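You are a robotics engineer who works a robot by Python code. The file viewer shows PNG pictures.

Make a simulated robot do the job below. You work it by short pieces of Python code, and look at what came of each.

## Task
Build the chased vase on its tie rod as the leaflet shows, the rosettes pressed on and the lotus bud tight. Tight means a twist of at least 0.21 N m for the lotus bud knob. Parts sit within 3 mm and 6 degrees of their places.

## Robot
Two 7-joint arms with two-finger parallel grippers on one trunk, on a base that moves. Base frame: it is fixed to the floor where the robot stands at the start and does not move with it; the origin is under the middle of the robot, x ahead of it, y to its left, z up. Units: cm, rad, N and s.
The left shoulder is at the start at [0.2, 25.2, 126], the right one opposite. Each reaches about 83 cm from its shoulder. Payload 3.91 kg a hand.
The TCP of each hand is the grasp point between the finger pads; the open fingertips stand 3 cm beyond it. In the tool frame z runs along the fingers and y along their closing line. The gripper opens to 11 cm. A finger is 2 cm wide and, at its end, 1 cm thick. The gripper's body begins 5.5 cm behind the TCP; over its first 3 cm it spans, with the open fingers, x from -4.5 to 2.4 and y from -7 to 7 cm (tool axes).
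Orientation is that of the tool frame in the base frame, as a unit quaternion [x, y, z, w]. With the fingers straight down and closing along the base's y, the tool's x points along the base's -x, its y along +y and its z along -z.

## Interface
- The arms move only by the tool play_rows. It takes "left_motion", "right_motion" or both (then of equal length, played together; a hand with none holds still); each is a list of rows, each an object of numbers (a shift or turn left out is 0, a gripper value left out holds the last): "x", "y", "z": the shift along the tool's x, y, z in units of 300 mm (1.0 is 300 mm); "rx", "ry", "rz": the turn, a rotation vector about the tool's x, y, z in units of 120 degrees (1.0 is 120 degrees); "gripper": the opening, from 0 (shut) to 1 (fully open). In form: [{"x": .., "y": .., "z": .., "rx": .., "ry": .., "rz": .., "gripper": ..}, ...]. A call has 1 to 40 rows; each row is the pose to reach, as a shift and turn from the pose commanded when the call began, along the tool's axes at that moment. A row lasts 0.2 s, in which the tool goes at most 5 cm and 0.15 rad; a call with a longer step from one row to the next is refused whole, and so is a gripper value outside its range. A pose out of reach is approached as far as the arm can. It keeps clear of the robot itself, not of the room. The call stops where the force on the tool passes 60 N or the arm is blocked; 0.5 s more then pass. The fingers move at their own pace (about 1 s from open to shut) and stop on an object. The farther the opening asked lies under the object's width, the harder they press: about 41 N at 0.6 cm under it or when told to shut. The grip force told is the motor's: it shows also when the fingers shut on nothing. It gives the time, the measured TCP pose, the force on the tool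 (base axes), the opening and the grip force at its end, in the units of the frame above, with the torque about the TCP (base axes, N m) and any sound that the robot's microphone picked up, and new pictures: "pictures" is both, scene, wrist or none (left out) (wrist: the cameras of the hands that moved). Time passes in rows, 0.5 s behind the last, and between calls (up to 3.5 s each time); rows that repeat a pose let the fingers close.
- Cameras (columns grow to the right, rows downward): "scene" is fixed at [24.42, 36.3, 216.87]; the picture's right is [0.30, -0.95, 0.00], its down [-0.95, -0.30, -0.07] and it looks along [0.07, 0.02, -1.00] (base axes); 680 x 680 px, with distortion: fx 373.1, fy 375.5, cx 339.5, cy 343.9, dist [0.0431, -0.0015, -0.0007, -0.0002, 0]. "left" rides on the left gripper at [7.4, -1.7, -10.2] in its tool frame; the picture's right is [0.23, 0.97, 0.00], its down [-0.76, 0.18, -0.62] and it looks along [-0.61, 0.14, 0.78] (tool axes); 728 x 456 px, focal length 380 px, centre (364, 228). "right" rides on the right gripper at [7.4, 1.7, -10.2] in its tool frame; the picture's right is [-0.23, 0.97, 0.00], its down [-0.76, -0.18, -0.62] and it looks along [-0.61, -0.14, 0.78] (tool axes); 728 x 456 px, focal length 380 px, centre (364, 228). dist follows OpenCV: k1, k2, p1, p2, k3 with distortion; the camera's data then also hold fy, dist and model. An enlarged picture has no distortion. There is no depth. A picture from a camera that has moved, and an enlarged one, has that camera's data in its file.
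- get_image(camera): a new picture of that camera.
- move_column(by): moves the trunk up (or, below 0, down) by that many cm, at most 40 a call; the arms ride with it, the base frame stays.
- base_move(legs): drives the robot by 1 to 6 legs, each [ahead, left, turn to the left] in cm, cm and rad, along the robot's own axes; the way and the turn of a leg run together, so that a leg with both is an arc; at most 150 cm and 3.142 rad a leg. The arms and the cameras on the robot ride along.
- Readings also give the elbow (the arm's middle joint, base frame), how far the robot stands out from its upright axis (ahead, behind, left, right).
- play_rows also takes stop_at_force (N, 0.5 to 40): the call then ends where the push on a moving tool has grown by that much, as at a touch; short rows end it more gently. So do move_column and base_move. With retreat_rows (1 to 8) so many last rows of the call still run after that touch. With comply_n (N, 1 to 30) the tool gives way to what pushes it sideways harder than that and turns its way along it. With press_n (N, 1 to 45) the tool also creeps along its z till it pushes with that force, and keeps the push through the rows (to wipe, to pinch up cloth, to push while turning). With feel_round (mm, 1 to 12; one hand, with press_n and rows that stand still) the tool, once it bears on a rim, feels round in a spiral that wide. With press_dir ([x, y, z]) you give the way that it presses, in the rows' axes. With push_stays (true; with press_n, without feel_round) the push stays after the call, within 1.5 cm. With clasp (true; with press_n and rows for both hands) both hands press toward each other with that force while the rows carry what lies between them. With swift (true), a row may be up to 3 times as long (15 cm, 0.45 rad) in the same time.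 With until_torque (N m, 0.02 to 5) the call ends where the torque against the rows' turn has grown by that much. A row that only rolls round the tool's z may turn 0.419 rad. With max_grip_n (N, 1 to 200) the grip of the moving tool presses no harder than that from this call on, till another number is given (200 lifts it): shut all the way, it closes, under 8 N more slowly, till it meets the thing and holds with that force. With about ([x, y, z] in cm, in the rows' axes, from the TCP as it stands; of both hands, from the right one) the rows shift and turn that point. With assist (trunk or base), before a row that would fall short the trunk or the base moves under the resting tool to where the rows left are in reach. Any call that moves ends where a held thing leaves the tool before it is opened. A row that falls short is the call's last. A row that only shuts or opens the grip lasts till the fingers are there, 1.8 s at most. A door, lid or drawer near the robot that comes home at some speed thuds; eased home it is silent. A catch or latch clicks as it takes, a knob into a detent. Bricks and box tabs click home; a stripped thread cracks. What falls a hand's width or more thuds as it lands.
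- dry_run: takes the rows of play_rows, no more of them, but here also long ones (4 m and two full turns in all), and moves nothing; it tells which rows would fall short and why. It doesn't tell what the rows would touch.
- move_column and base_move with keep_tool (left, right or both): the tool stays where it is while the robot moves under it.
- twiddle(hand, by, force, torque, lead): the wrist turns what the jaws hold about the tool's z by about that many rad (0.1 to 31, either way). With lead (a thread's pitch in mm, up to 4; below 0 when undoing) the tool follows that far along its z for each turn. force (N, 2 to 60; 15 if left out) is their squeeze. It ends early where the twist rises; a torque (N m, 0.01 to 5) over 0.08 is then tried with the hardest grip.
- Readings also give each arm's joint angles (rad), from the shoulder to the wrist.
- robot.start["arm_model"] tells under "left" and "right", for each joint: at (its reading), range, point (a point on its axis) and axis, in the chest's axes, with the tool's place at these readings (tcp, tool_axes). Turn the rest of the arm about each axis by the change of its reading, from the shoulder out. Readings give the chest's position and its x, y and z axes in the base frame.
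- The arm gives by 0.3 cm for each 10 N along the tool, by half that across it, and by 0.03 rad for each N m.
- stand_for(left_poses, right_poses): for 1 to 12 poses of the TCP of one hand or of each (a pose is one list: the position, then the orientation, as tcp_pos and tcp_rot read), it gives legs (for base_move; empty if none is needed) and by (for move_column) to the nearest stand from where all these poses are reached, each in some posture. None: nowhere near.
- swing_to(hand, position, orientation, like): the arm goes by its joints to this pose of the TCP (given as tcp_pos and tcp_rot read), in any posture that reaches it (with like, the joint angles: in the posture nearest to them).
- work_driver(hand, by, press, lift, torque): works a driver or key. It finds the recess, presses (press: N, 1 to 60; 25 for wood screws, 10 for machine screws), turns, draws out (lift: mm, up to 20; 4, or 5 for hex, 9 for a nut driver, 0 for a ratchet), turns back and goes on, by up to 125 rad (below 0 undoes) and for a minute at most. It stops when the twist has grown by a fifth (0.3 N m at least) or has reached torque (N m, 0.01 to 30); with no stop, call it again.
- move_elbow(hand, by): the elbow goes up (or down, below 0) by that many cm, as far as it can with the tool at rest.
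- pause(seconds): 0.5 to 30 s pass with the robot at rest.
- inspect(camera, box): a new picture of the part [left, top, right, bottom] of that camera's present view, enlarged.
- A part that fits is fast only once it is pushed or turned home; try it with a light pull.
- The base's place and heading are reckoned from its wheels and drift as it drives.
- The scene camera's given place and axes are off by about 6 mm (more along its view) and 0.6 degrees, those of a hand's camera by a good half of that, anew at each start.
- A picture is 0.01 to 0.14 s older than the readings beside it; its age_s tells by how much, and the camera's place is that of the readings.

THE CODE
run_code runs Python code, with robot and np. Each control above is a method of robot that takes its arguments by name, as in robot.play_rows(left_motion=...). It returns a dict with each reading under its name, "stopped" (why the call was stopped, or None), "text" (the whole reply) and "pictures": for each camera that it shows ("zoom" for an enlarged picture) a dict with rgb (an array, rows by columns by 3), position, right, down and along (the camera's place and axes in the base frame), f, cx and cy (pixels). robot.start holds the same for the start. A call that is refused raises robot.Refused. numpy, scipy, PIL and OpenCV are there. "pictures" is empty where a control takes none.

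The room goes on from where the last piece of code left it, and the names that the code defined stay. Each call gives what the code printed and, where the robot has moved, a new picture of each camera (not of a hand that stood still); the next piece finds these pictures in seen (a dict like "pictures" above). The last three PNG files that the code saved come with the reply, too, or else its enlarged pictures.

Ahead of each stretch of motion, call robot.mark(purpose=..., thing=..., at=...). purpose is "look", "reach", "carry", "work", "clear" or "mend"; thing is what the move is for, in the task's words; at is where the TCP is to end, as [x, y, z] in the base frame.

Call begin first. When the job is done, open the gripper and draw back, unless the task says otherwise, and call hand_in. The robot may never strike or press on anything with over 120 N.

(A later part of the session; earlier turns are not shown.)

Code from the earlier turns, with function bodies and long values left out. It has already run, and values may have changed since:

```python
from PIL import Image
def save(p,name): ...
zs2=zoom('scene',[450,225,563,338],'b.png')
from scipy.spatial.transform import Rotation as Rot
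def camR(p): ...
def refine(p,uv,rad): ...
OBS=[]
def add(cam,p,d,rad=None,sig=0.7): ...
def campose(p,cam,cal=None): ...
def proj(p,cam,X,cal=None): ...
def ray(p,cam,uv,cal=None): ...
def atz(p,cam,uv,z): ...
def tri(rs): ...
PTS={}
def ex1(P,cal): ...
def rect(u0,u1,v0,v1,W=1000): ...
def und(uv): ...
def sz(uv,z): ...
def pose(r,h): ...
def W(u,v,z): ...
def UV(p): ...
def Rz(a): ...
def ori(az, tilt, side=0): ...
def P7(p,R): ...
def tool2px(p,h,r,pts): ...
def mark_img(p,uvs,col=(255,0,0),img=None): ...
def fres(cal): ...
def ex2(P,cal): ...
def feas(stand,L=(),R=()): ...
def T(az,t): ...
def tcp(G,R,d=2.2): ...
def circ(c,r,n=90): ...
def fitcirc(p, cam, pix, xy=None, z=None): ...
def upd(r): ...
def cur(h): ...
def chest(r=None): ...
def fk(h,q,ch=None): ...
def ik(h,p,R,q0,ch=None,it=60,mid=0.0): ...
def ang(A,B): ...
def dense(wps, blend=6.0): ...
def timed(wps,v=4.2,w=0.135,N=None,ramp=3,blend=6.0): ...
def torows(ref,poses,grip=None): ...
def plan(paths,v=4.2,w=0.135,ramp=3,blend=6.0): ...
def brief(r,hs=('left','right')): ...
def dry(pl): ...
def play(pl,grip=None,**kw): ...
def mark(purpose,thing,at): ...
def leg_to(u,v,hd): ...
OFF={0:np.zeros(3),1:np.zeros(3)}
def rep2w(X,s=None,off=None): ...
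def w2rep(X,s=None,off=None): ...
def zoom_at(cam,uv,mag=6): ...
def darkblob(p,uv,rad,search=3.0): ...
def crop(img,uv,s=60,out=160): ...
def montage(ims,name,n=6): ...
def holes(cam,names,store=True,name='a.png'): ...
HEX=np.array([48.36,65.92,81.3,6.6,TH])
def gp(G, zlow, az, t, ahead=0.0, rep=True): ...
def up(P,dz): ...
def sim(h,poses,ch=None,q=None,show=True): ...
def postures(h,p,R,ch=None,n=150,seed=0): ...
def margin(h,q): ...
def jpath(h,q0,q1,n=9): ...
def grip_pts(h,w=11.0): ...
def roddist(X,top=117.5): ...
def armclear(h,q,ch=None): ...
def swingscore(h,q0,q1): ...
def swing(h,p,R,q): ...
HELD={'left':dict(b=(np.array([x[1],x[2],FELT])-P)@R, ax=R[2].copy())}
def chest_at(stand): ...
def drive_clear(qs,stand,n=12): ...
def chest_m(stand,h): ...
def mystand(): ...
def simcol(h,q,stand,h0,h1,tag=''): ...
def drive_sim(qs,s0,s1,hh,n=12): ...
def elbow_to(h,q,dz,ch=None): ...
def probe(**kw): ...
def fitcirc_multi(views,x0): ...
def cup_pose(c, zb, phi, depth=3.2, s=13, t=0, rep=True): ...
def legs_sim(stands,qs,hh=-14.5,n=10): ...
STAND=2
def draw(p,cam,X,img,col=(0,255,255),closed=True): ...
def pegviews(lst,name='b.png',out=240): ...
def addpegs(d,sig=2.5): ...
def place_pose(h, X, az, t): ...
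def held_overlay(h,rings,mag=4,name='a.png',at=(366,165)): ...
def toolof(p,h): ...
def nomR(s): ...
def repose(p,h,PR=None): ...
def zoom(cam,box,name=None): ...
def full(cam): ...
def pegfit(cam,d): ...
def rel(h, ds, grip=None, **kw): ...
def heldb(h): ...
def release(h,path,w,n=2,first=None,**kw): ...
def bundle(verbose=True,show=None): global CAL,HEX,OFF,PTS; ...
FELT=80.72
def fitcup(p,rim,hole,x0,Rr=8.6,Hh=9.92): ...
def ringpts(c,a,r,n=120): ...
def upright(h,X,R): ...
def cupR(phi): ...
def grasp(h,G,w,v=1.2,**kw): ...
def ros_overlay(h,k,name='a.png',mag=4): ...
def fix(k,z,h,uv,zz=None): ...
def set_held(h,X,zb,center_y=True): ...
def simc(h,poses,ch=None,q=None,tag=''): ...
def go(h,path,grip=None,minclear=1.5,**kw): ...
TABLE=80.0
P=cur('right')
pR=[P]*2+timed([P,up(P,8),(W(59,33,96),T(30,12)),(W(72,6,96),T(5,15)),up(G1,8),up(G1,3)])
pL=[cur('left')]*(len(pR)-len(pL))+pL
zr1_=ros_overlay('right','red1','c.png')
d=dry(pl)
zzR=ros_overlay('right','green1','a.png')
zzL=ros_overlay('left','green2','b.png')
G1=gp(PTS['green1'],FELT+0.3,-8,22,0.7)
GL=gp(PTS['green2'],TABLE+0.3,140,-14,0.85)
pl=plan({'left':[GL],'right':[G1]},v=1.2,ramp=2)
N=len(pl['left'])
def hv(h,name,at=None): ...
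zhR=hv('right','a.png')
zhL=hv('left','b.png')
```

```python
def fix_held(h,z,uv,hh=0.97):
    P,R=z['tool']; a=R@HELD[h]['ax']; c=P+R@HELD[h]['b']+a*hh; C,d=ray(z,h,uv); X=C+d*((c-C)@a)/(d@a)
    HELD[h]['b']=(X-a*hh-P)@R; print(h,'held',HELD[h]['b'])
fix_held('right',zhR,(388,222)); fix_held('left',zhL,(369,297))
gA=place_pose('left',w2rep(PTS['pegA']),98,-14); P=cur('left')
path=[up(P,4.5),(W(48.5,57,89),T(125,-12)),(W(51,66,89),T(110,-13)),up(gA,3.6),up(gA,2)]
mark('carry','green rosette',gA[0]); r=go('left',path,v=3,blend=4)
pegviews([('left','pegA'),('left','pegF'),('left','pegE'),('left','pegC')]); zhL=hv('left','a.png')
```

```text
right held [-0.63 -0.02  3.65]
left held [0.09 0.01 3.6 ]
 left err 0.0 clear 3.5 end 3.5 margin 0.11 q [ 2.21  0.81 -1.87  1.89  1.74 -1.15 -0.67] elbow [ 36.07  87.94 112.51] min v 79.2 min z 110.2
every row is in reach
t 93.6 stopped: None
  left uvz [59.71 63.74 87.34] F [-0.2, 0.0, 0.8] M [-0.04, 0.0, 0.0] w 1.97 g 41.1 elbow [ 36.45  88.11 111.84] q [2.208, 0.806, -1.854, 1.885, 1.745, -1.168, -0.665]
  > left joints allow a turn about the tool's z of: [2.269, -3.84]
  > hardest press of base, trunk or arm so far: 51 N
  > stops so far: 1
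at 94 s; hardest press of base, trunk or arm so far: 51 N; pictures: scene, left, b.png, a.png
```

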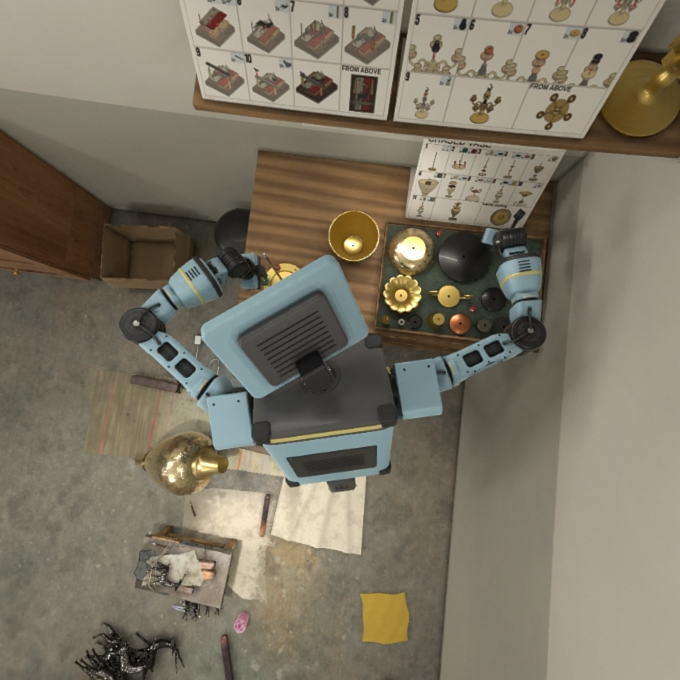

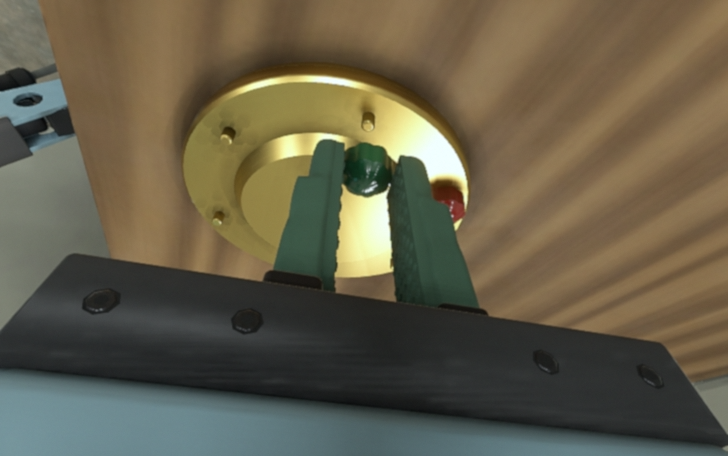

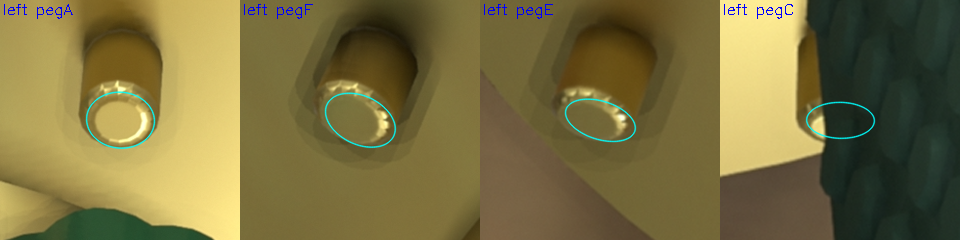

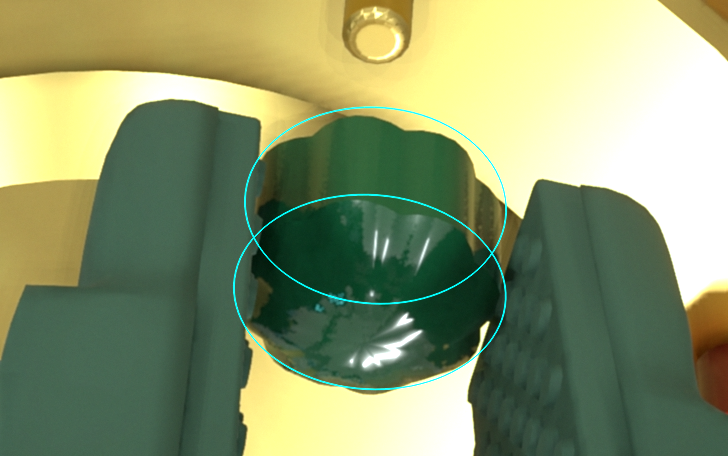

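```python
HELD['left']['b']=np.array([0.04,0.0,3.6])
d={'pegA':(120,120),'pegF':(114,118),'pegE':(115,120)}; pg=pegfit('left',d); addpegs({('left',k):v for k,v in d.items()})
def press_rosette(h,tgt,name):
    e=tgt-heldb(h); print('to peg',UV(e))
    ds=[e*[.6,.6,.25],e*[1,1,.55],e*[1,1,.8]]+[e+[0,0,z] for z in(0.15,-.1,-.35,-.6,-.85,-1.1,-1.35,-1.35,-1.0,-.65,-.52,-.52,-.52)]
    mark('work','press the %s rosette on its peg and try it'%name,cur(h)[0]+e-[0,0,.63])
    r=rel(h,ds); print('mean',r.get(h+'_mean force'),'rosette - peg top',UV(heldb(h)-tgt)); return r
r=press_rosette('left',pg['pegA'],'green'); z=hv('left','a.png')
```

```text
shift [-0.03  0.04  0.05] -0.06 res [-0.3 -0.5  0.7  0.3 -0.4  0.3 -0.3  0.3] sd [0.01 0.03 0.03]
to peg [-0.11  0.13 -2.03]
t 96.8 stopped: None
  left uvz [59.58 63.9  84.73] F [-0.5, 2.3, -1.1] M [0.08, -0.04, -0.03] w 1.97 g 40.7 elbow [ 36.42  87.93 110.92] q [2.154, 0.806, -1.864, 1.876, 1.695, -1.134, -0.665]
  > left joints allow a turn about the tool's z of: [2.269, -3.665]
  > heard: snap
  > hardest press of base, trunk or arm so far: 51 N
  > stops so far: 1
mean [-0.64, 2.51, -1.9] rosette - peg top [-0.01  0.04 -0.59]
at 97 s; hardest press of base, trunk or arm so far: 51 N; pictures: scene, left, a.png
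```

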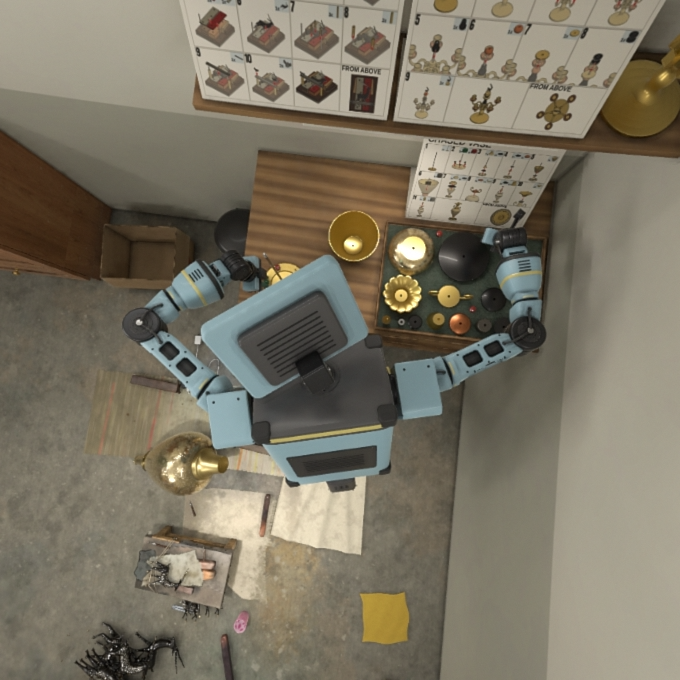

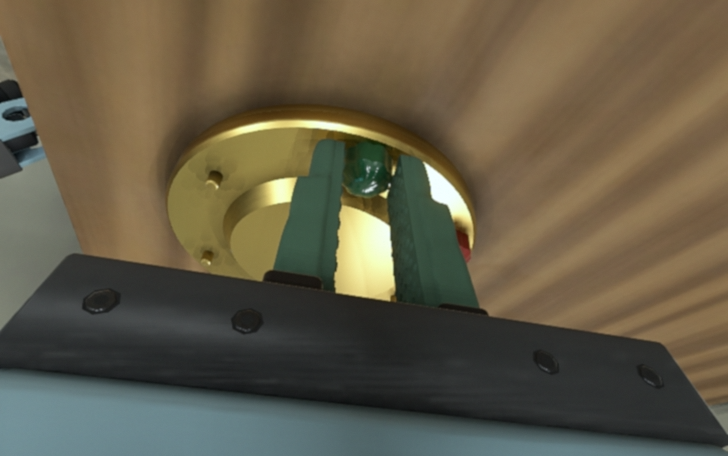

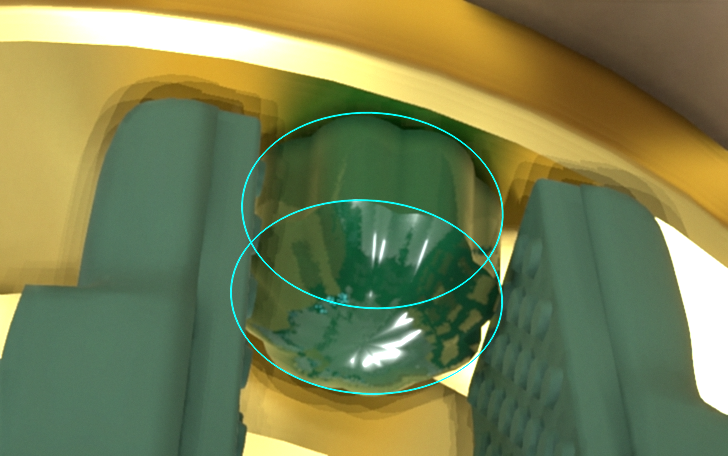

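```python
P=cur('right'); pre=[up(P,12),(W(70,8,97),T(20,15))]
pF=lambda az,t:gp(PTS['pegF'],81.3,az,t,0.6)
tests={'C':pre+[(W(64,36,96),T(95,18)),up(gp(PTS['pegC'],81.3,145,22,.6),7),gp(PTS['pegC'],81.3,145,22,.6)]}
for az in(-15,-8):
    tests['F%d'%az]=pre+[(W(58,34,96),T(30,15)),(W(50,48,91),T(15,22)),up(pF(az,22),5),pF(az,22)]
for k,p in tests.items():
    ps=timed([P]+p); simc('right',ps,tag=k); d=dry({'right':ps})
RODXY=HEX[:2].copy()
Rw=Rz(-OFF[STAND][2])@T(105,-75); tip=w2rep(np.r_[RODXY,113.5]+W(14*np.cos(np.radians(105)),14*np.sin(np.radians(105)),0)); LW=(tip-Rw[:,2]*3,Rw)
L0=cur('left'); pathL=[up(L0,4),(L0[0]+W(-2,9,12),T(100,-30)),LW]
ps=timed([L0]+pathL); simc('left',ps); d=dry({'left':ps})
```

```text
C right err 0.01 clear 2.9 end 2.9 margin 0.31 q [ 1.92  0.1  -1.55  1.19 -1.37  1.38 -1.23] elbow [ 62.29  19.44 104.33] min v -18.9 min z 104.3
every row is in reach
F-15 right err 0.01 clear 2.4 end 2.4 margin 0.05 q [ 2.01 -0.35 -1.75  1.38 -1.91  1.65  2.26] elbow [ 55.95  32.81 107.17] min v -18.9 min z 107.2
right hand would fall short: row 25, 26, 27, 28 (row 25: the arm would meet the robot's body; short by 0.9 cm and 0.052 rad; no clear posture reaches the last pose from here; it does with the base 7.1 cm ahead and 7.1 to the left; it does with the tool turned by [0.244, -0.017, 0.105] rad about the base axes; with assist the robot looks for a place from which the rows are in reach)
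F-8 right err 0.01 clear 2.3 end 2.5 margin 0.08 q [ 2.02 -0.32 -1.75  1.43 -1.93  1.62  2.17] elbow [ 56.5   32.15 107.36] min v -18.9 min z 107.4
right hand would fall short: row 25 (row 25: the arm would meet the robot's body; short by 1.0 cm and 0.017 rad; another posture of the arm reaches the last pose; with assist the robot looks for a place from which the rows are in reach)
 left err 0.01 clear 3.6 end 14.8 margin 0.03 q [ 2.22  1.31 -1.46  1.76  2.83 -1.2  -1.2 ] elbow [ 20.67  93.56 111.89] min v 88.0 min z 1000000000.0
every row is in reach
at 97 s; hardest press of base, trunk or arm so far: 51 N; pictures: scene
```

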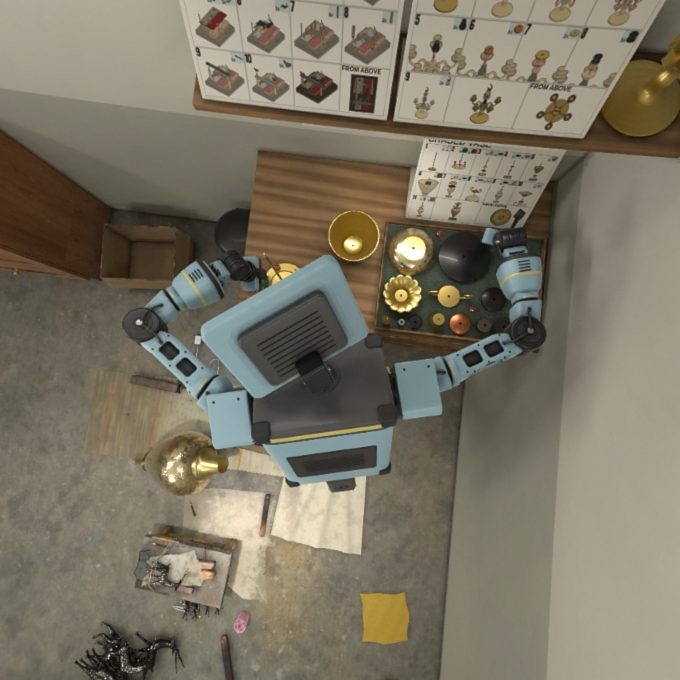

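```python
def watch_pose(az,t,dist,z):
    Rw=Rz(-OFF[STAND][2])@T(az,t); tip=w2rep(np.r_[HEX[:2],z]+W(dist*np.cos(np.radians(az)),dist*np.sin(np.radians(az)),0)); return (tip-Rw[:,2]*3,Rw)
LW=watch_pose(114,-68,15.5,114); L0=cur('left'); pathL=[up(L0,4),(L0[0]+W(-2,9,12),T(105,-30)),LW]
ps=timed([L0]+pathL); simc('left',ps); d=dry({'left':ps}); assert 'every row' in d['text']
mark('clear','green rosette',LW[0]); r=release('left',pathL,5.0,first=np.array([0,0,-0.08]))
for k in('F-15','F-8'): d=dry({'right':timed([P]+tests[k])})
f=full('left'); zt=zoom_at('left',proj(f,'left',w2rep(np.r_[HEX[:2],117])),6); save(zt,'a.png')
```

```text
left err 0.01 clear 3.6 end 16.1 margin 0.2 q [ 2.34  1.44 -1.47  1.92  2.66 -1.12 -0.96] elbow [ 16.2   93.65 112.17] min v 88.0 min z 1000000000.0
every row is in reach
t 100.5 stopped: None
  left uvz [ 52.19  73.19 115.03] F [1.1, -0.9, 0.2] M [0.01, 0.01, 0.02] w 4.98 g 0.1 elbow [ 16.15  93.75 111.76] q [2.255, 1.438, -1.377, 1.918, 2.649, -1.129, -0.953]
  > left joints allow a turn about the tool's z of: [2.094, -4.014]
  > hardest press of base, trunk or arm so far: 51 N
  > stops so far: 1
right hand would fall short: row 25, 26, 27, 28 (row 25: the arm would meet the robot's body; short by 0.6 cm and 0.035 rad; no clear posture reaches the last pose from here; it does with the base 7.1 cm ahead and 7.1 to the left; it does with the tool turned by [0.244, -0.017, 0.105] rad about the base axes; with assist the robot looks for a place from which the rows are in reach)
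right hand would fall short: row 25 (row 25: the arm would meet the robot's body; short by 1.8 cm and 0.017 rad; another posture of the arm reaches the last pose; with assist the robot looks for a place from which the rows are in reach)
at 101 s; hardest press of base, trunk or arm so far: 51 N; pictures: scene, left, a.png
```

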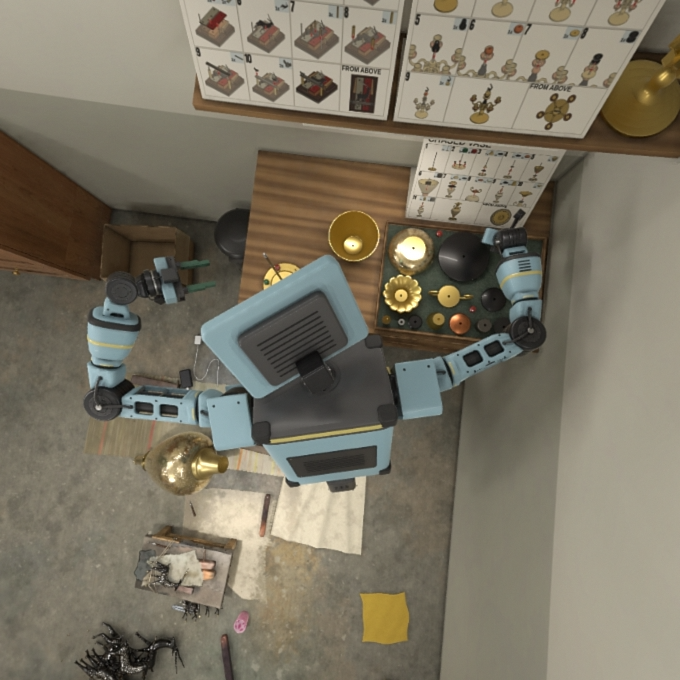

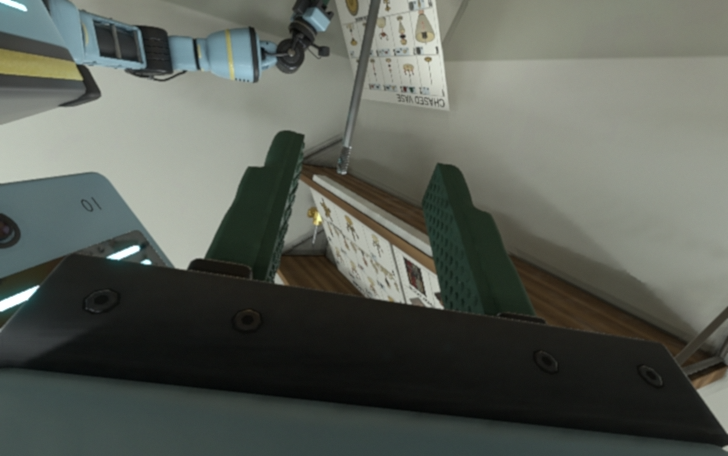

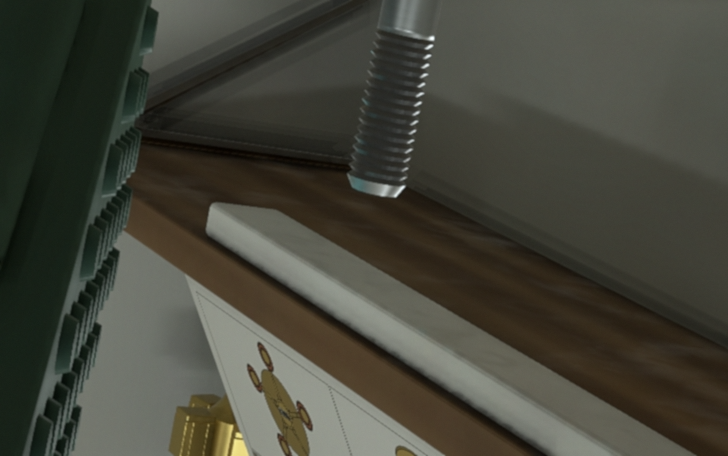

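```python
OBS.append(('left',zt,'rodtop',np.array([376.,192.]),2.0)); PTS['rodtop']=np.r_[HEX[:2],117]
bundle(show=['rodtop','rodbase','pegC'])
gC=place_pose('right',w2rep(PTS['pegC']),145,22); P=cur('right')
path=[up(P,12),(W(70,8,98),T(25,15)),(W(64,36,97),T(100,18)),up(gC,7),up(gC,2.5)]
mark('carry','green rosette',gC[0]); r=go('right',path)
pegviews([('right','pegC'),('right','pegD'),('right','pegE'),('right','pegF')]); zhR=hv('right','a.png')
```

```text
scene [ 0.   -0.15  1.65] [-0.09 -0.57  0.24] sd [0.24 0.25 0.14] [0.1 0.1 0.1]
left [-0.18 -0.08  0.29] [-0.14  0.21  0.17] sd [0.03 0.03 0.04] [0.1  0.09 0.07]
right [-0.25  0.03 -0.1 ] [-0.09  0.17  0.04] sd [0.03 0.04 0.04] [0.11 0.09 0.07]
off {0: ([0.0, 0.0], 0.0), 1: ([-0.23, -0.14], 0.0), 2: ([-0.04, -0.51], -0.24)} hex [59.76 55.95 81.78] 6.579 10.68
pegC [65.46 52.67 81.78] [0.14 0.12 0.06]
rodbase [59.69 55.9  82.21] [0.2  0.23 0.52]
rodtop [ 59.73  55.99 116.49] [0.15 0.12 0.1 ]
rms 0.26 pose rms 0.043 []
 right err 0.01 clear 2.9 end 2.9 margin 0.33 q [ 1.96  0.11 -1.52  1.21 -1.34  1.42 -1.21] elbow [ 62.57  19.28 106.1 ] min v -19.0 min z 106.1
every row is in reach
t 106.8 stopped: None
  right uvz [66.11 52.63 87.59] F [-0.6, -0.3, -0.3] M [-0.01, 0.01, 0.04] w 1.99 g 40.7 elbow [ 62.26  19.18 105.5 ] q [1.936, 0.112, -1.492, 1.218, -1.37, 1.433, -1.206]
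  > right joints allow a turn about the tool's z of: [4.363, -1.745]
  > hardest press of base, trunk or arm so far: 51 N
  > stops so far: 1
at 107 s; hardest press of base, trunk or arm so far: 51 N; pictures: scene, right, b.png, a.png
```

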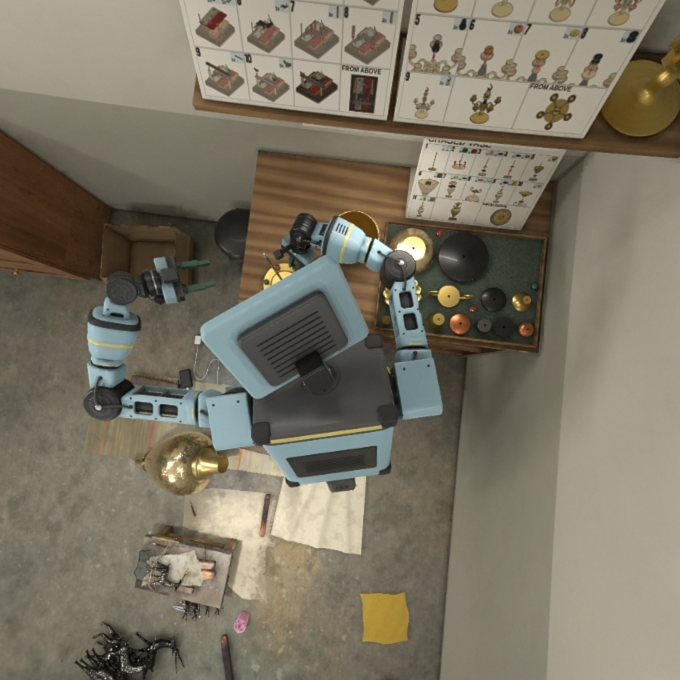

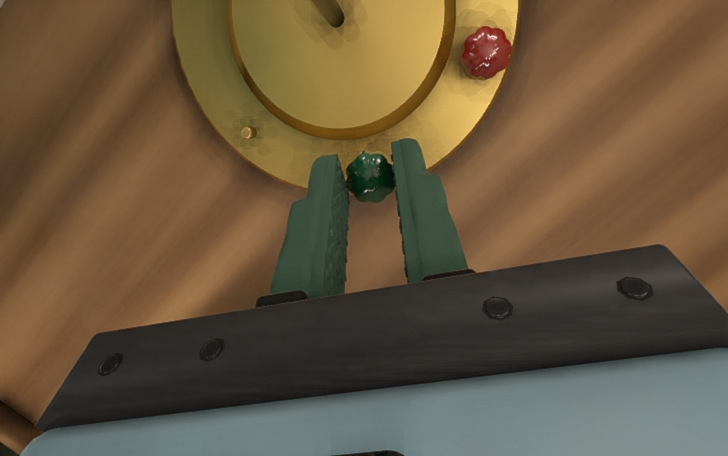

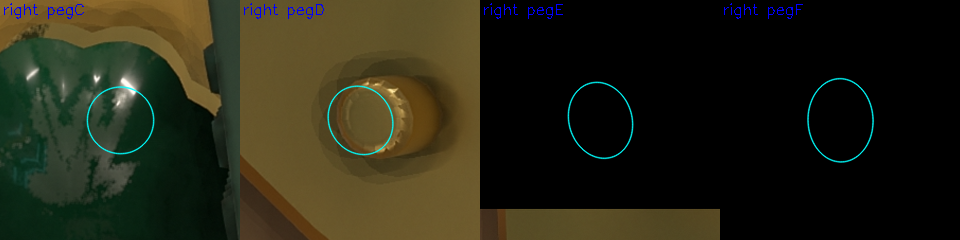

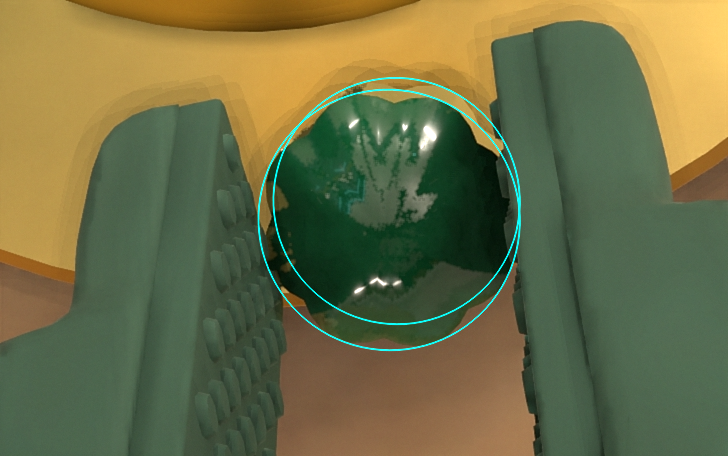

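```python
d={'pegD':(126,118)}; pg=pegfit('right',d); addpegs({('right',k):v for k,v in d.items()})
r=press_rosette('right',pg['pegC'],'green'); z=hv('right','a.png')
```

```text
shift [0.02 0.05 0.  ] 0.0 res [0. 0. 0. 0.] sd [0.04 0.06 0.15]
to peg [ 0.06  0.18 -2.19]
t 110.1 stopped: None
  right uvz [66.15 52.74 84.68] F [-0.2, 2.4, -4.7] M [0.15, 0.0, -0.04] w 1.99 g 40.8 elbow [ 62.38  19.56 103.94] q [1.892, 0.099, -1.511, 1.19, -1.4, 1.396, -1.232]
  > right joints allow a turn about the tool's z of: [4.363, -1.745]
  > heard: snap
  > hardest press of base, trunk or arm so far: 51 N
  > stops so far: 1
mean [0.33, 2.84, -5.11] rosette - peg top [-0.01 -0.05 -0.72]
at 110 s; hardest press of base, trunk or arm so far: 51 N; pictures: scene, right, a.png
```

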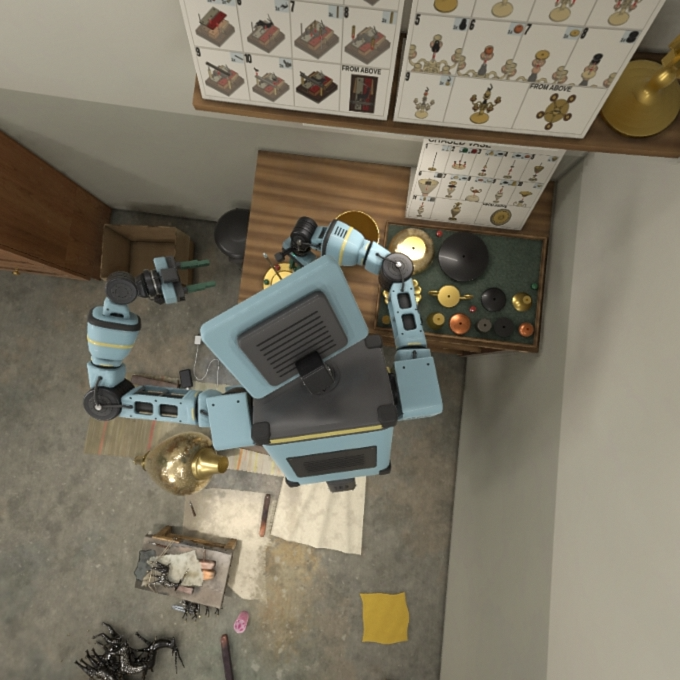

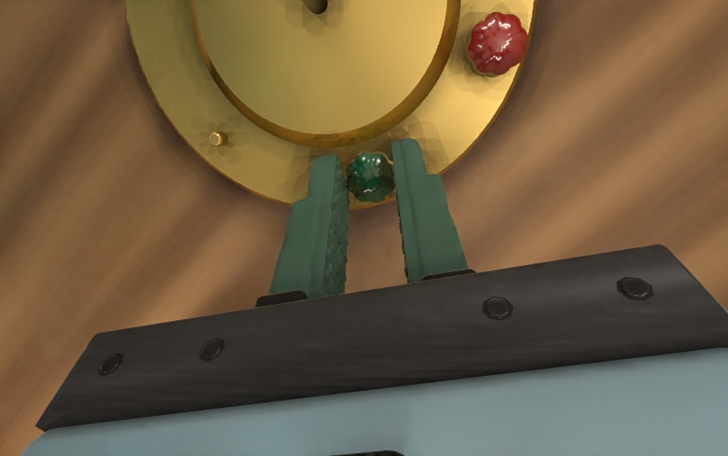

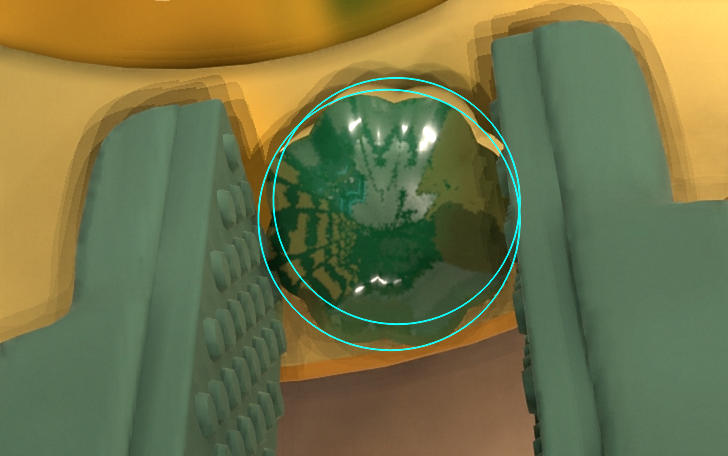

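```python
def release_go(h,path,w,first=(0,0,0),n=2,**kw):
    P=cur(h); P0=(P[0]+np.array(first,float),P[1]); ps=[P0]*n+timed([P0]+path,**kw)
    simc(h,ps); d=dry({h:ps}); assert 'every row' in d['text'],'not in reach'
    return ps
def play_marked(h,ps,grip,k,m1,m2):
    # one flowing path; the first k rows are the letting-go
    mark(*m2); return play({h:ps},{h:grip})
print('rim',UV(atz(zs2,'scene',(528,380),FELT)))
PTS['green3']=PTS['green3']+W(0.1,0.05,0)
G3=gp(PTS['green3'],FELT+0.3,-90,26,0.6); P=cur('right')
path=[up(P,6),(W(64,36,97),T(95,18)),(W(69,4,98),T(5,15)),(W(69,-24,94),T(-70,24)),up(G3,7),up(G3,3)]
ps=release_go('right',path,3.2,first=(0,0,-0.2))
mark('reach','green rosette',G3[0]); r=play({'right':ps},{'right':3.2})
zzR=ros_overlay('right','green3','a.png')
```

```text
rim [ 68.49 -34.73  80.72]
 right err 0.01 clear 3.0 end 45.6 margin 0.27 q [ 2.03  1.65 -1.7   1.42 -2.    1.4   1.67] elbow [ 38.99 -20.73 109.96] min v -21.4 min z 103.9
right hand would fall short: row 29, 30, 31, 32, 33, 34, 35, 36, 37, 38 (row 29: joint 6, 7 at its end (1 is at the shoulder); short by 1.2 cm and 2.199 rad; another posture of the arm reaches the last pose; with assist the robot looks for a place from which the rows are in reach)
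Traceback (most recent call last):
  File "code75", line 13, in <module>
    ps=release_go('right',path,3.2,first=(0,0,-0.2))
  File "code75", line 4, in release_go
    simc(h,ps); d=dry({h:ps}); assert 'every row' in d['text'],'not in reach'
                                      ^^^^^^^^^^^^^^^^^^^^^^^^
AssertionError: not in reach
at 110 s; hardest press of base, trunk or arm so far: 51 N; pictures: scene
```

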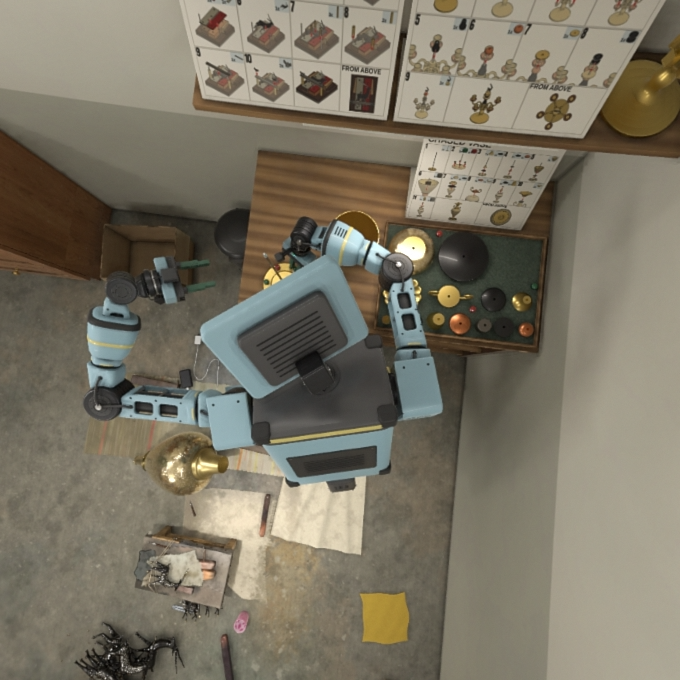

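```python
def torows(ref,poses,grip=None):
    P0,R0=ref; rows=[]; last=np.zeros(3)
    for i,(p,R) in enumerate(poses):
        d=R0.T@(p-P0)/30; rv=Rot.from_matrix(R0.T@R).as_rotvec(); n=np.linalg.norm(rv)
        if n>1e-6:
            alt=rv*(1-2*np.pi/n)
            if np.linalg.norm(alt-last)<np.linalg.norm(rv-last): rv=alt
        last=rv; rv=rv/np.radians(120)
        row=dict(x=float(d[0]),y=float(d[1]),z=float(d[2]),rx=float(rv[0]),ry=float(rv[1]),rz=float(rv[2]))
        if grip is not None:
            g=grip[i] if np.ndim(grip) else grip
            if g is not None: row['gripper']=float(np.clip(g/11.0,0,1))
        rows.append(row)
    return rows
ps=release_go('right',path,3.2,first=(0,0,-0.2))
mark('reach','green rosette',G3[0]); r=play({'right':ps},{'right':3.2})
zzR=ros_overlay('right','green3','a.png')
```

```text
right err 0.01 clear 3.0 end 45.6 margin 0.27 q [ 2.03  1.65 -1.7   1.42 -2.    1.4   1.67] elbow [ 38.99 -20.73 109.96] min v -21.4 min z 103.9
every row is in reach
t 118.0 stopped: None
  right uvz [ 69.15 -31.37  87.88] F [0.5, -0.3, 0.2] M [-0.04, 0.03, 0.01] w 3.17 g 0.1 elbow [ 38.72 -20.92 109.63] q [1.983, 1.665, -1.616, 1.442, -2.002, 1.442, 1.66]
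  > right joints allow a turn about the tool's z of: [1.222, -4.538]
  > hardest press of base, trunk or arm so far: 51 N
  > stops so far: 1
at 118 s; hardest press of base, trunk or arm so far: 51 N; pictures: scene, right, a.png
```

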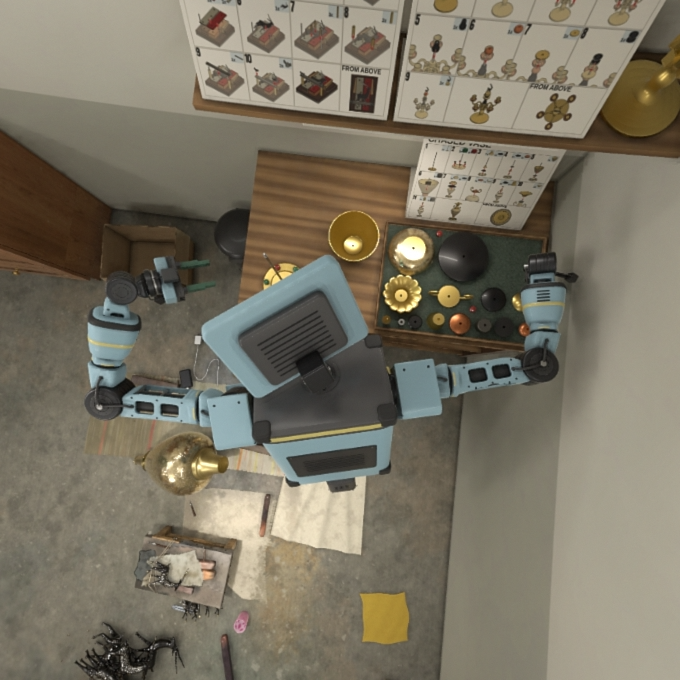

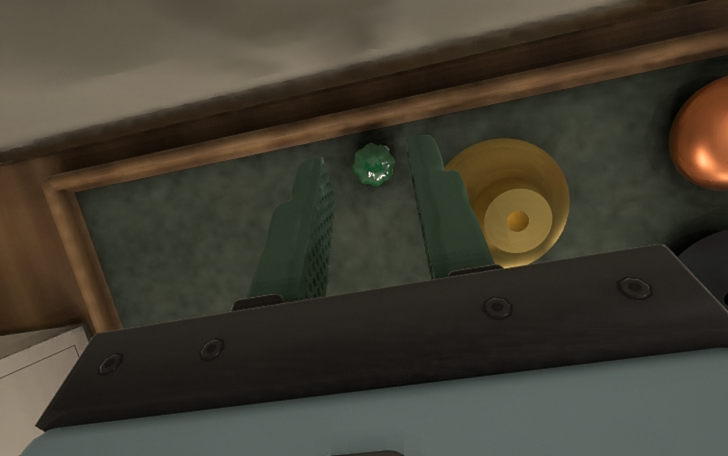

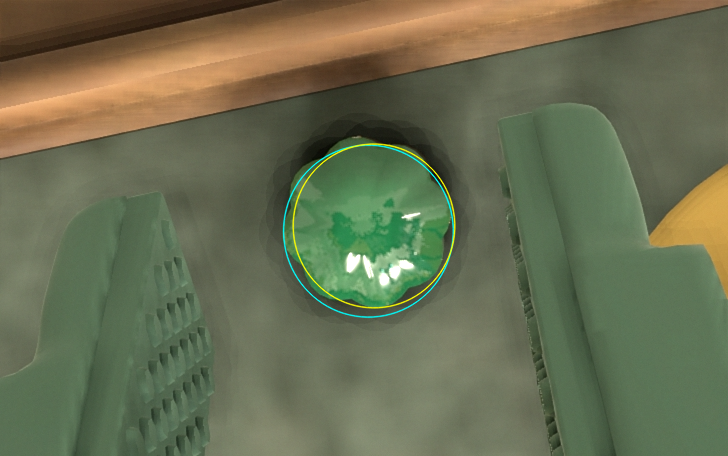

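```python
fix('green3',zzR,'right',(367,224)); holes('right',['foot'],name='b.png')
G3=gp(PTS['green3'],FELT+0.25,-90,26,0.55); mark('reach','green rosette',G3[0]); r=grasp('right',G3,3.2)
set_held('right',w2rep(PTS['green3']),FELT); zhR=hv('right','a.png')
```

```text
green3 [ 68.87 -33.19  81.69]
t 119.9 stopped: None
  right uvz [ 69.45 -31.6   84.1 ] F [0.4, 0.2, 0.0] M [-0.02, 0.01, -0.01] w 1.97 g 40.5 elbow [ 39.82 -20.79 109.06] q [1.913, 1.63, -1.669, 1.393, -1.983, 1.326, 1.695]
  > right joints allow a turn about the tool's z of: [1.222, -4.712]
  > hardest press of base, trunk or arm so far: 51 N
  > stops so far: 1
  off [ 0.21  0.09 -0.  ] 0.22
held [-0.55  0.    3.5 ] [ 0.44 -0.   -0.9 ] low corner 80.97
at 120 s; hardest press of base, trunk or arm so far: 51 N; pictures: scene, right, b.png, a.png
```

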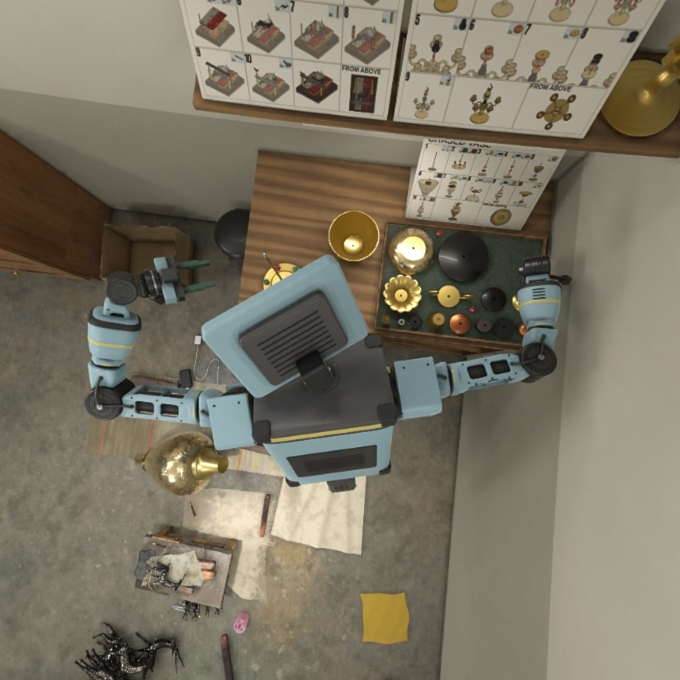

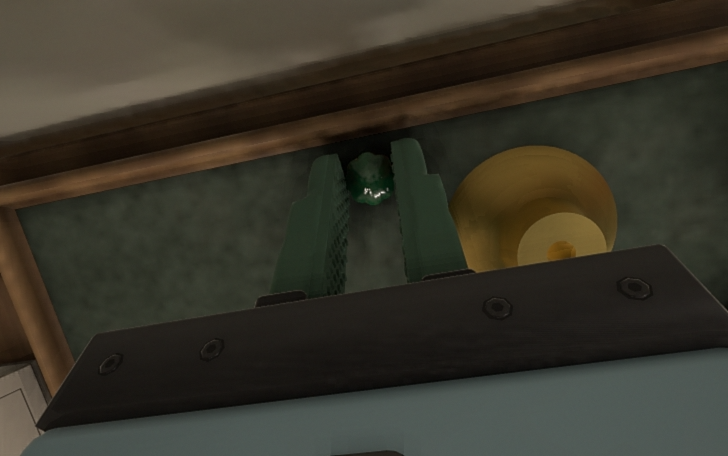

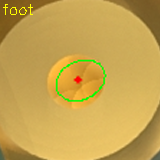

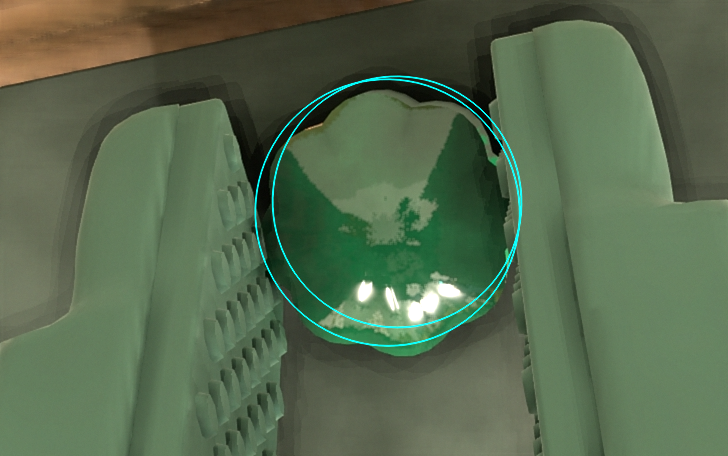

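```python
OBS.pop()
fix_held('right',zhR,(388,224))
gE=place_pose('right',w2rep(PTS['pegE']),35,26); P=cur('right')
path=[(P[0]+W(0,1.5,9),P[1]),(W(69,-8,96),T(-30,15)),(W(66,14,97),T(15,10)),(W(59,35,95),T(35,16)),up(gE,6),up(gE,2.5)]
mark('carry','green rosette',gE[0]); r=go('right',path)
pegviews([('right','pegF'),('right','pegD')]); zhR=hv('right','a.png')
```

```text
right held [-0.62 -0.    3.46]
 right err 0.01 clear 3.7 end 3.7 margin 0.18 q [ 2.01  0.05 -1.66  1.99 -2.14  1.53  1.61] elbow [ 62.21  21.25 106.71] min v -21.3 min z 106.7
every row is in reach
t 126.3 stopped: None
  right uvz [53.38 52.24 87.59] F [-1.4, -0.5, 0.5] M [0.0, 0.02, -0.01] w 1.97 g 41.2 elbow [ 62.37  20.9  107.04] q [2.012, 0.052, -1.669, 1.995, -2.14, 1.525, 1.616]
  > right joints allow a turn about the tool's z of: [1.92, -4.538]
  > hardest press of base, trunk or arm so far: 51 N
  > stops so far: 1
at 126 s; hardest press of base, trunk or arm so far: 51 N; pictures: scene, right, b.png, a.png
```

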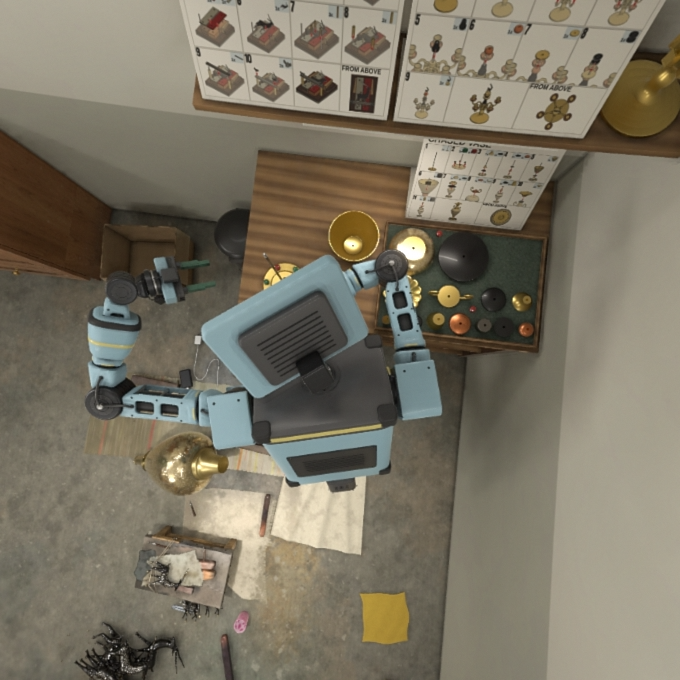

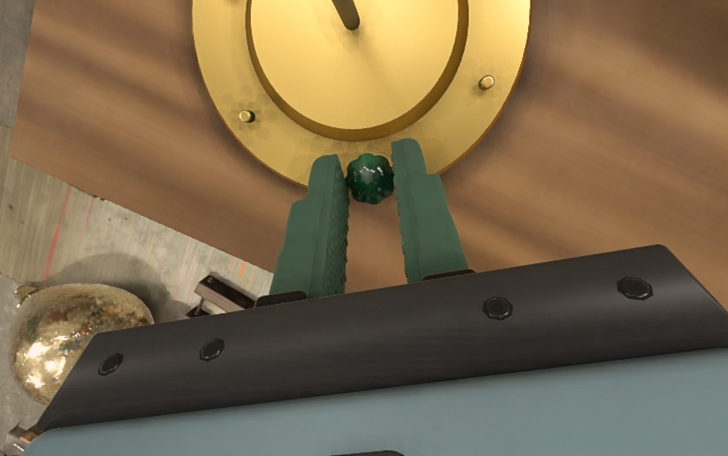

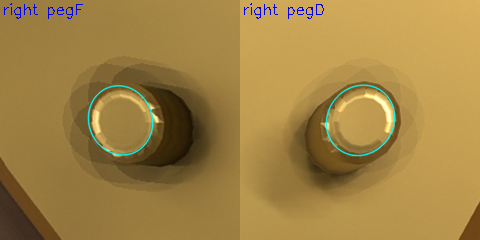

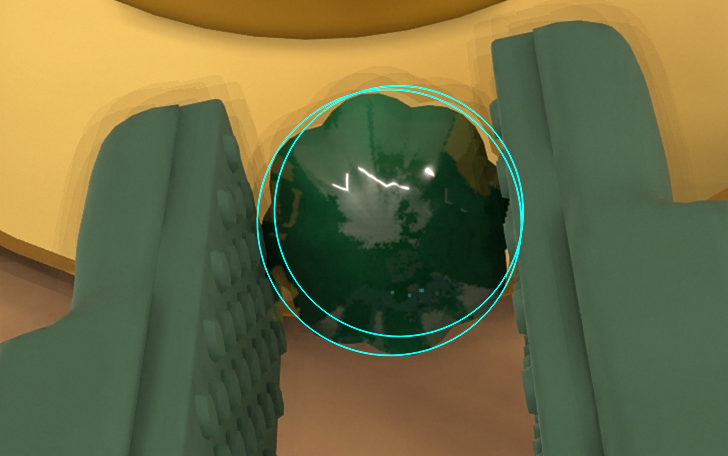

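```python
d={'pegF':(119,123),'pegD':(123,121)}; pg=pegfit('right',d); addpegs({('right',k):v for k,v in d.items()})
def press_rosette(h,tgt,name,back=-.58):
    e=tgt-heldb(h); print('to peg',UV(e))
    ds=[e*[.6,.6,.25],e*[1,1,.55],e*[1,1,.8]]+[e+[0,0,z] for z in(0.15,-.1,-.35,-.6,-.85,-1.1,-1.35,-1.35,-1.0,-.7,back,back,back)]
    mark('work','press the %s rosette on its peg and try it'%name,cur(h)[0]+e-[0,0,.63])
    r=rel(h,ds); print('mean',r.get(h+'_mean force'),'rosette - peg top',UV(heldb(h)-tgt)); return r
r=press_rosette('right',pg['pegE'],'green'); z=hv('right','a.png')
```

```text
shift [-0.01 -0.02  0.05] 0.04 res [ 0.  -0.1 -0.   0.1  0.2  0.3] sd [0.01 0.01 0.03]
to peg [-0.1   0.3  -2.37]
t 129.5 stopped: None
  right uvz [53.23 52.65 84.51] F [0.6, 0.0, -5.0] M [0.03, 0.0, 0.03] w 1.97 g 41.1 elbow [ 62.01  21.51 104.54] q [1.96, 0.042, -1.721, 1.967, -2.211, 1.494, 1.623]
  > right joints allow a turn about the tool's z of: [1.92, -3.142]
  > heard: snap
  > hardest press of base, trunk or arm so far: 51 N
  > stops so far: 1
mean [-0.7, 0.65, -4.72] rosette - peg top [-0.05  0.11 -0.71]
at 130 s; hardest press of base, trunk or arm so far: 51 N; pictures: scene, right, a.png
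```

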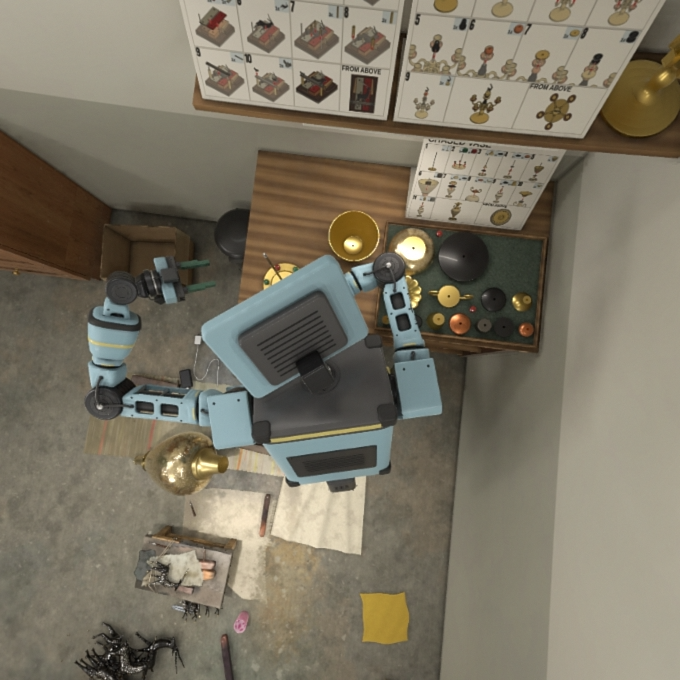

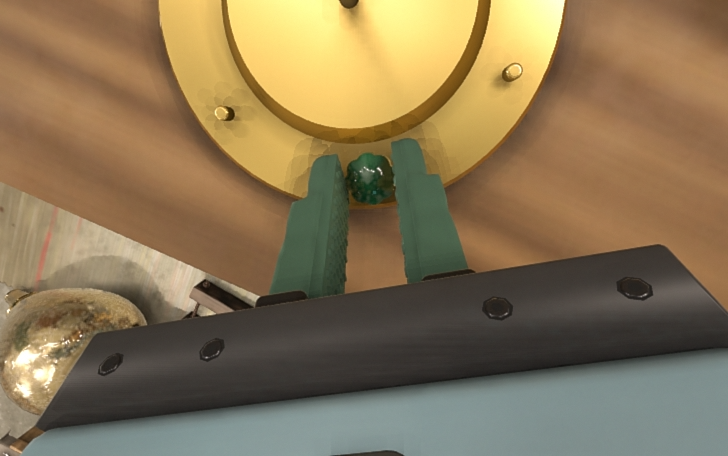

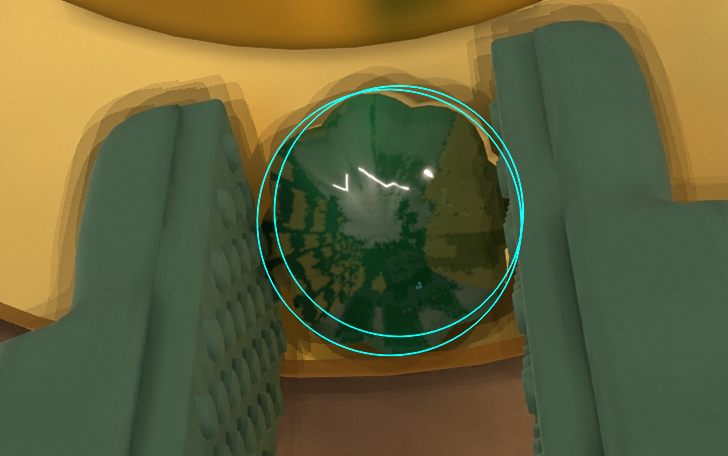

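```python
P=cur('right')
for az,t in[(-8,22),(-8,19),(-15,19),(-15,17),(0,22),(-22,17)]:
    F_=gp(PTS['pegF'],81.3,az,t,0.6); ps=timed([P,up(P,4),(W(52,55.5,89),T(12,t)),up(F_,3.2),F_],blend=3); simc('right',ps,tag=str((az,t))); d=dry({'right':ps})
```

```text
(-8, 22) right err 0.01 clear 2.2 end 2.5 margin 0.1 q [ 1.9  -0.31 -1.64  1.43 -2.07  1.74  2.12] elbow [ 56.41  31.71 103.79] min v 21.3 min z 103.8
right hand would fall short: row 9 (row 9: the arm would meet the robot's body; short by 0.6 cm and 0.035 rad; another posture of the arm reaches the last pose; with assist the robot looks for a place from which the rows are in reach)
(-8, 19) right err 0.01 clear 1.5 end 1.9 margin 0.11 q [ 1.9  -0.29 -1.63  1.43 -2.04  1.71  2.1 ] elbow [ 56.73  31.28 103.76] min v 21.3 min z 103.8
every row is in reach
(-15, 19) right err 0.01 clear 1.4 end 1.6 margin 0.09 q [ 1.89 -0.31 -1.62  1.38 -2.03  1.75  2.19] elbow [ 56.23  31.88 103.59] min v 21.3 min z 103.6
right hand would fall short: row 10, 11, 12 (row 10: the arm would meet the robot's body; short by 1.2 cm and 0.087 rad; no clear posture reaches the last pose from here; it does with the base 7.1 cm ahead and 7.1 to the left; it does with the tool turned by [0.244, -0.017, 0.087] rad about the base axes; with assist the robot looks for a place from which the rows are in reach)
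(-15, 17) right err 0.01 clear 0.8 end 1.1 margin 0.1 q [ 1.89 -0.3  -1.61  1.38 -2.01  1.73  2.18] elbow [ 56.48  31.55 103.57] min v 21.3 min z 103.6
every row is in reach
(0, 22) right err 0.0 clear 2.1 end 2.1 margin 0.13 q [ 1.91 -0.27 -1.65  1.49 -2.09  1.69  2.01] elbow [ 57.07  30.89 104.  ] min v 21.3 min z 104.0
every row is in reach
(-22, 17) right err 0.01 clear 0.9 end 1.0 margin 0.08 q [ 1.88 -0.32 -1.6   1.34 -2.    1.76  2.28] elbow [ 56.03  32.07 103.4 ] min v 21.3 min z 103.4
right hand would fall short: row 11, 12, 13 (row 11: the arm would meet the robot's body; short by 1.0 cm and 0.087 rad; no clear posture reaches the last pose from here; it does with the base 7.1 cm ahead and 7.1 to the left; it does with the tool turned by [0.244, -0.052, 0.07] rad about the base axes; with assist the robot looks for a place from which the rows are in reach)
at 130 s; hardest press of base, trunk or arm so far: 51 N; pictures: scene
```

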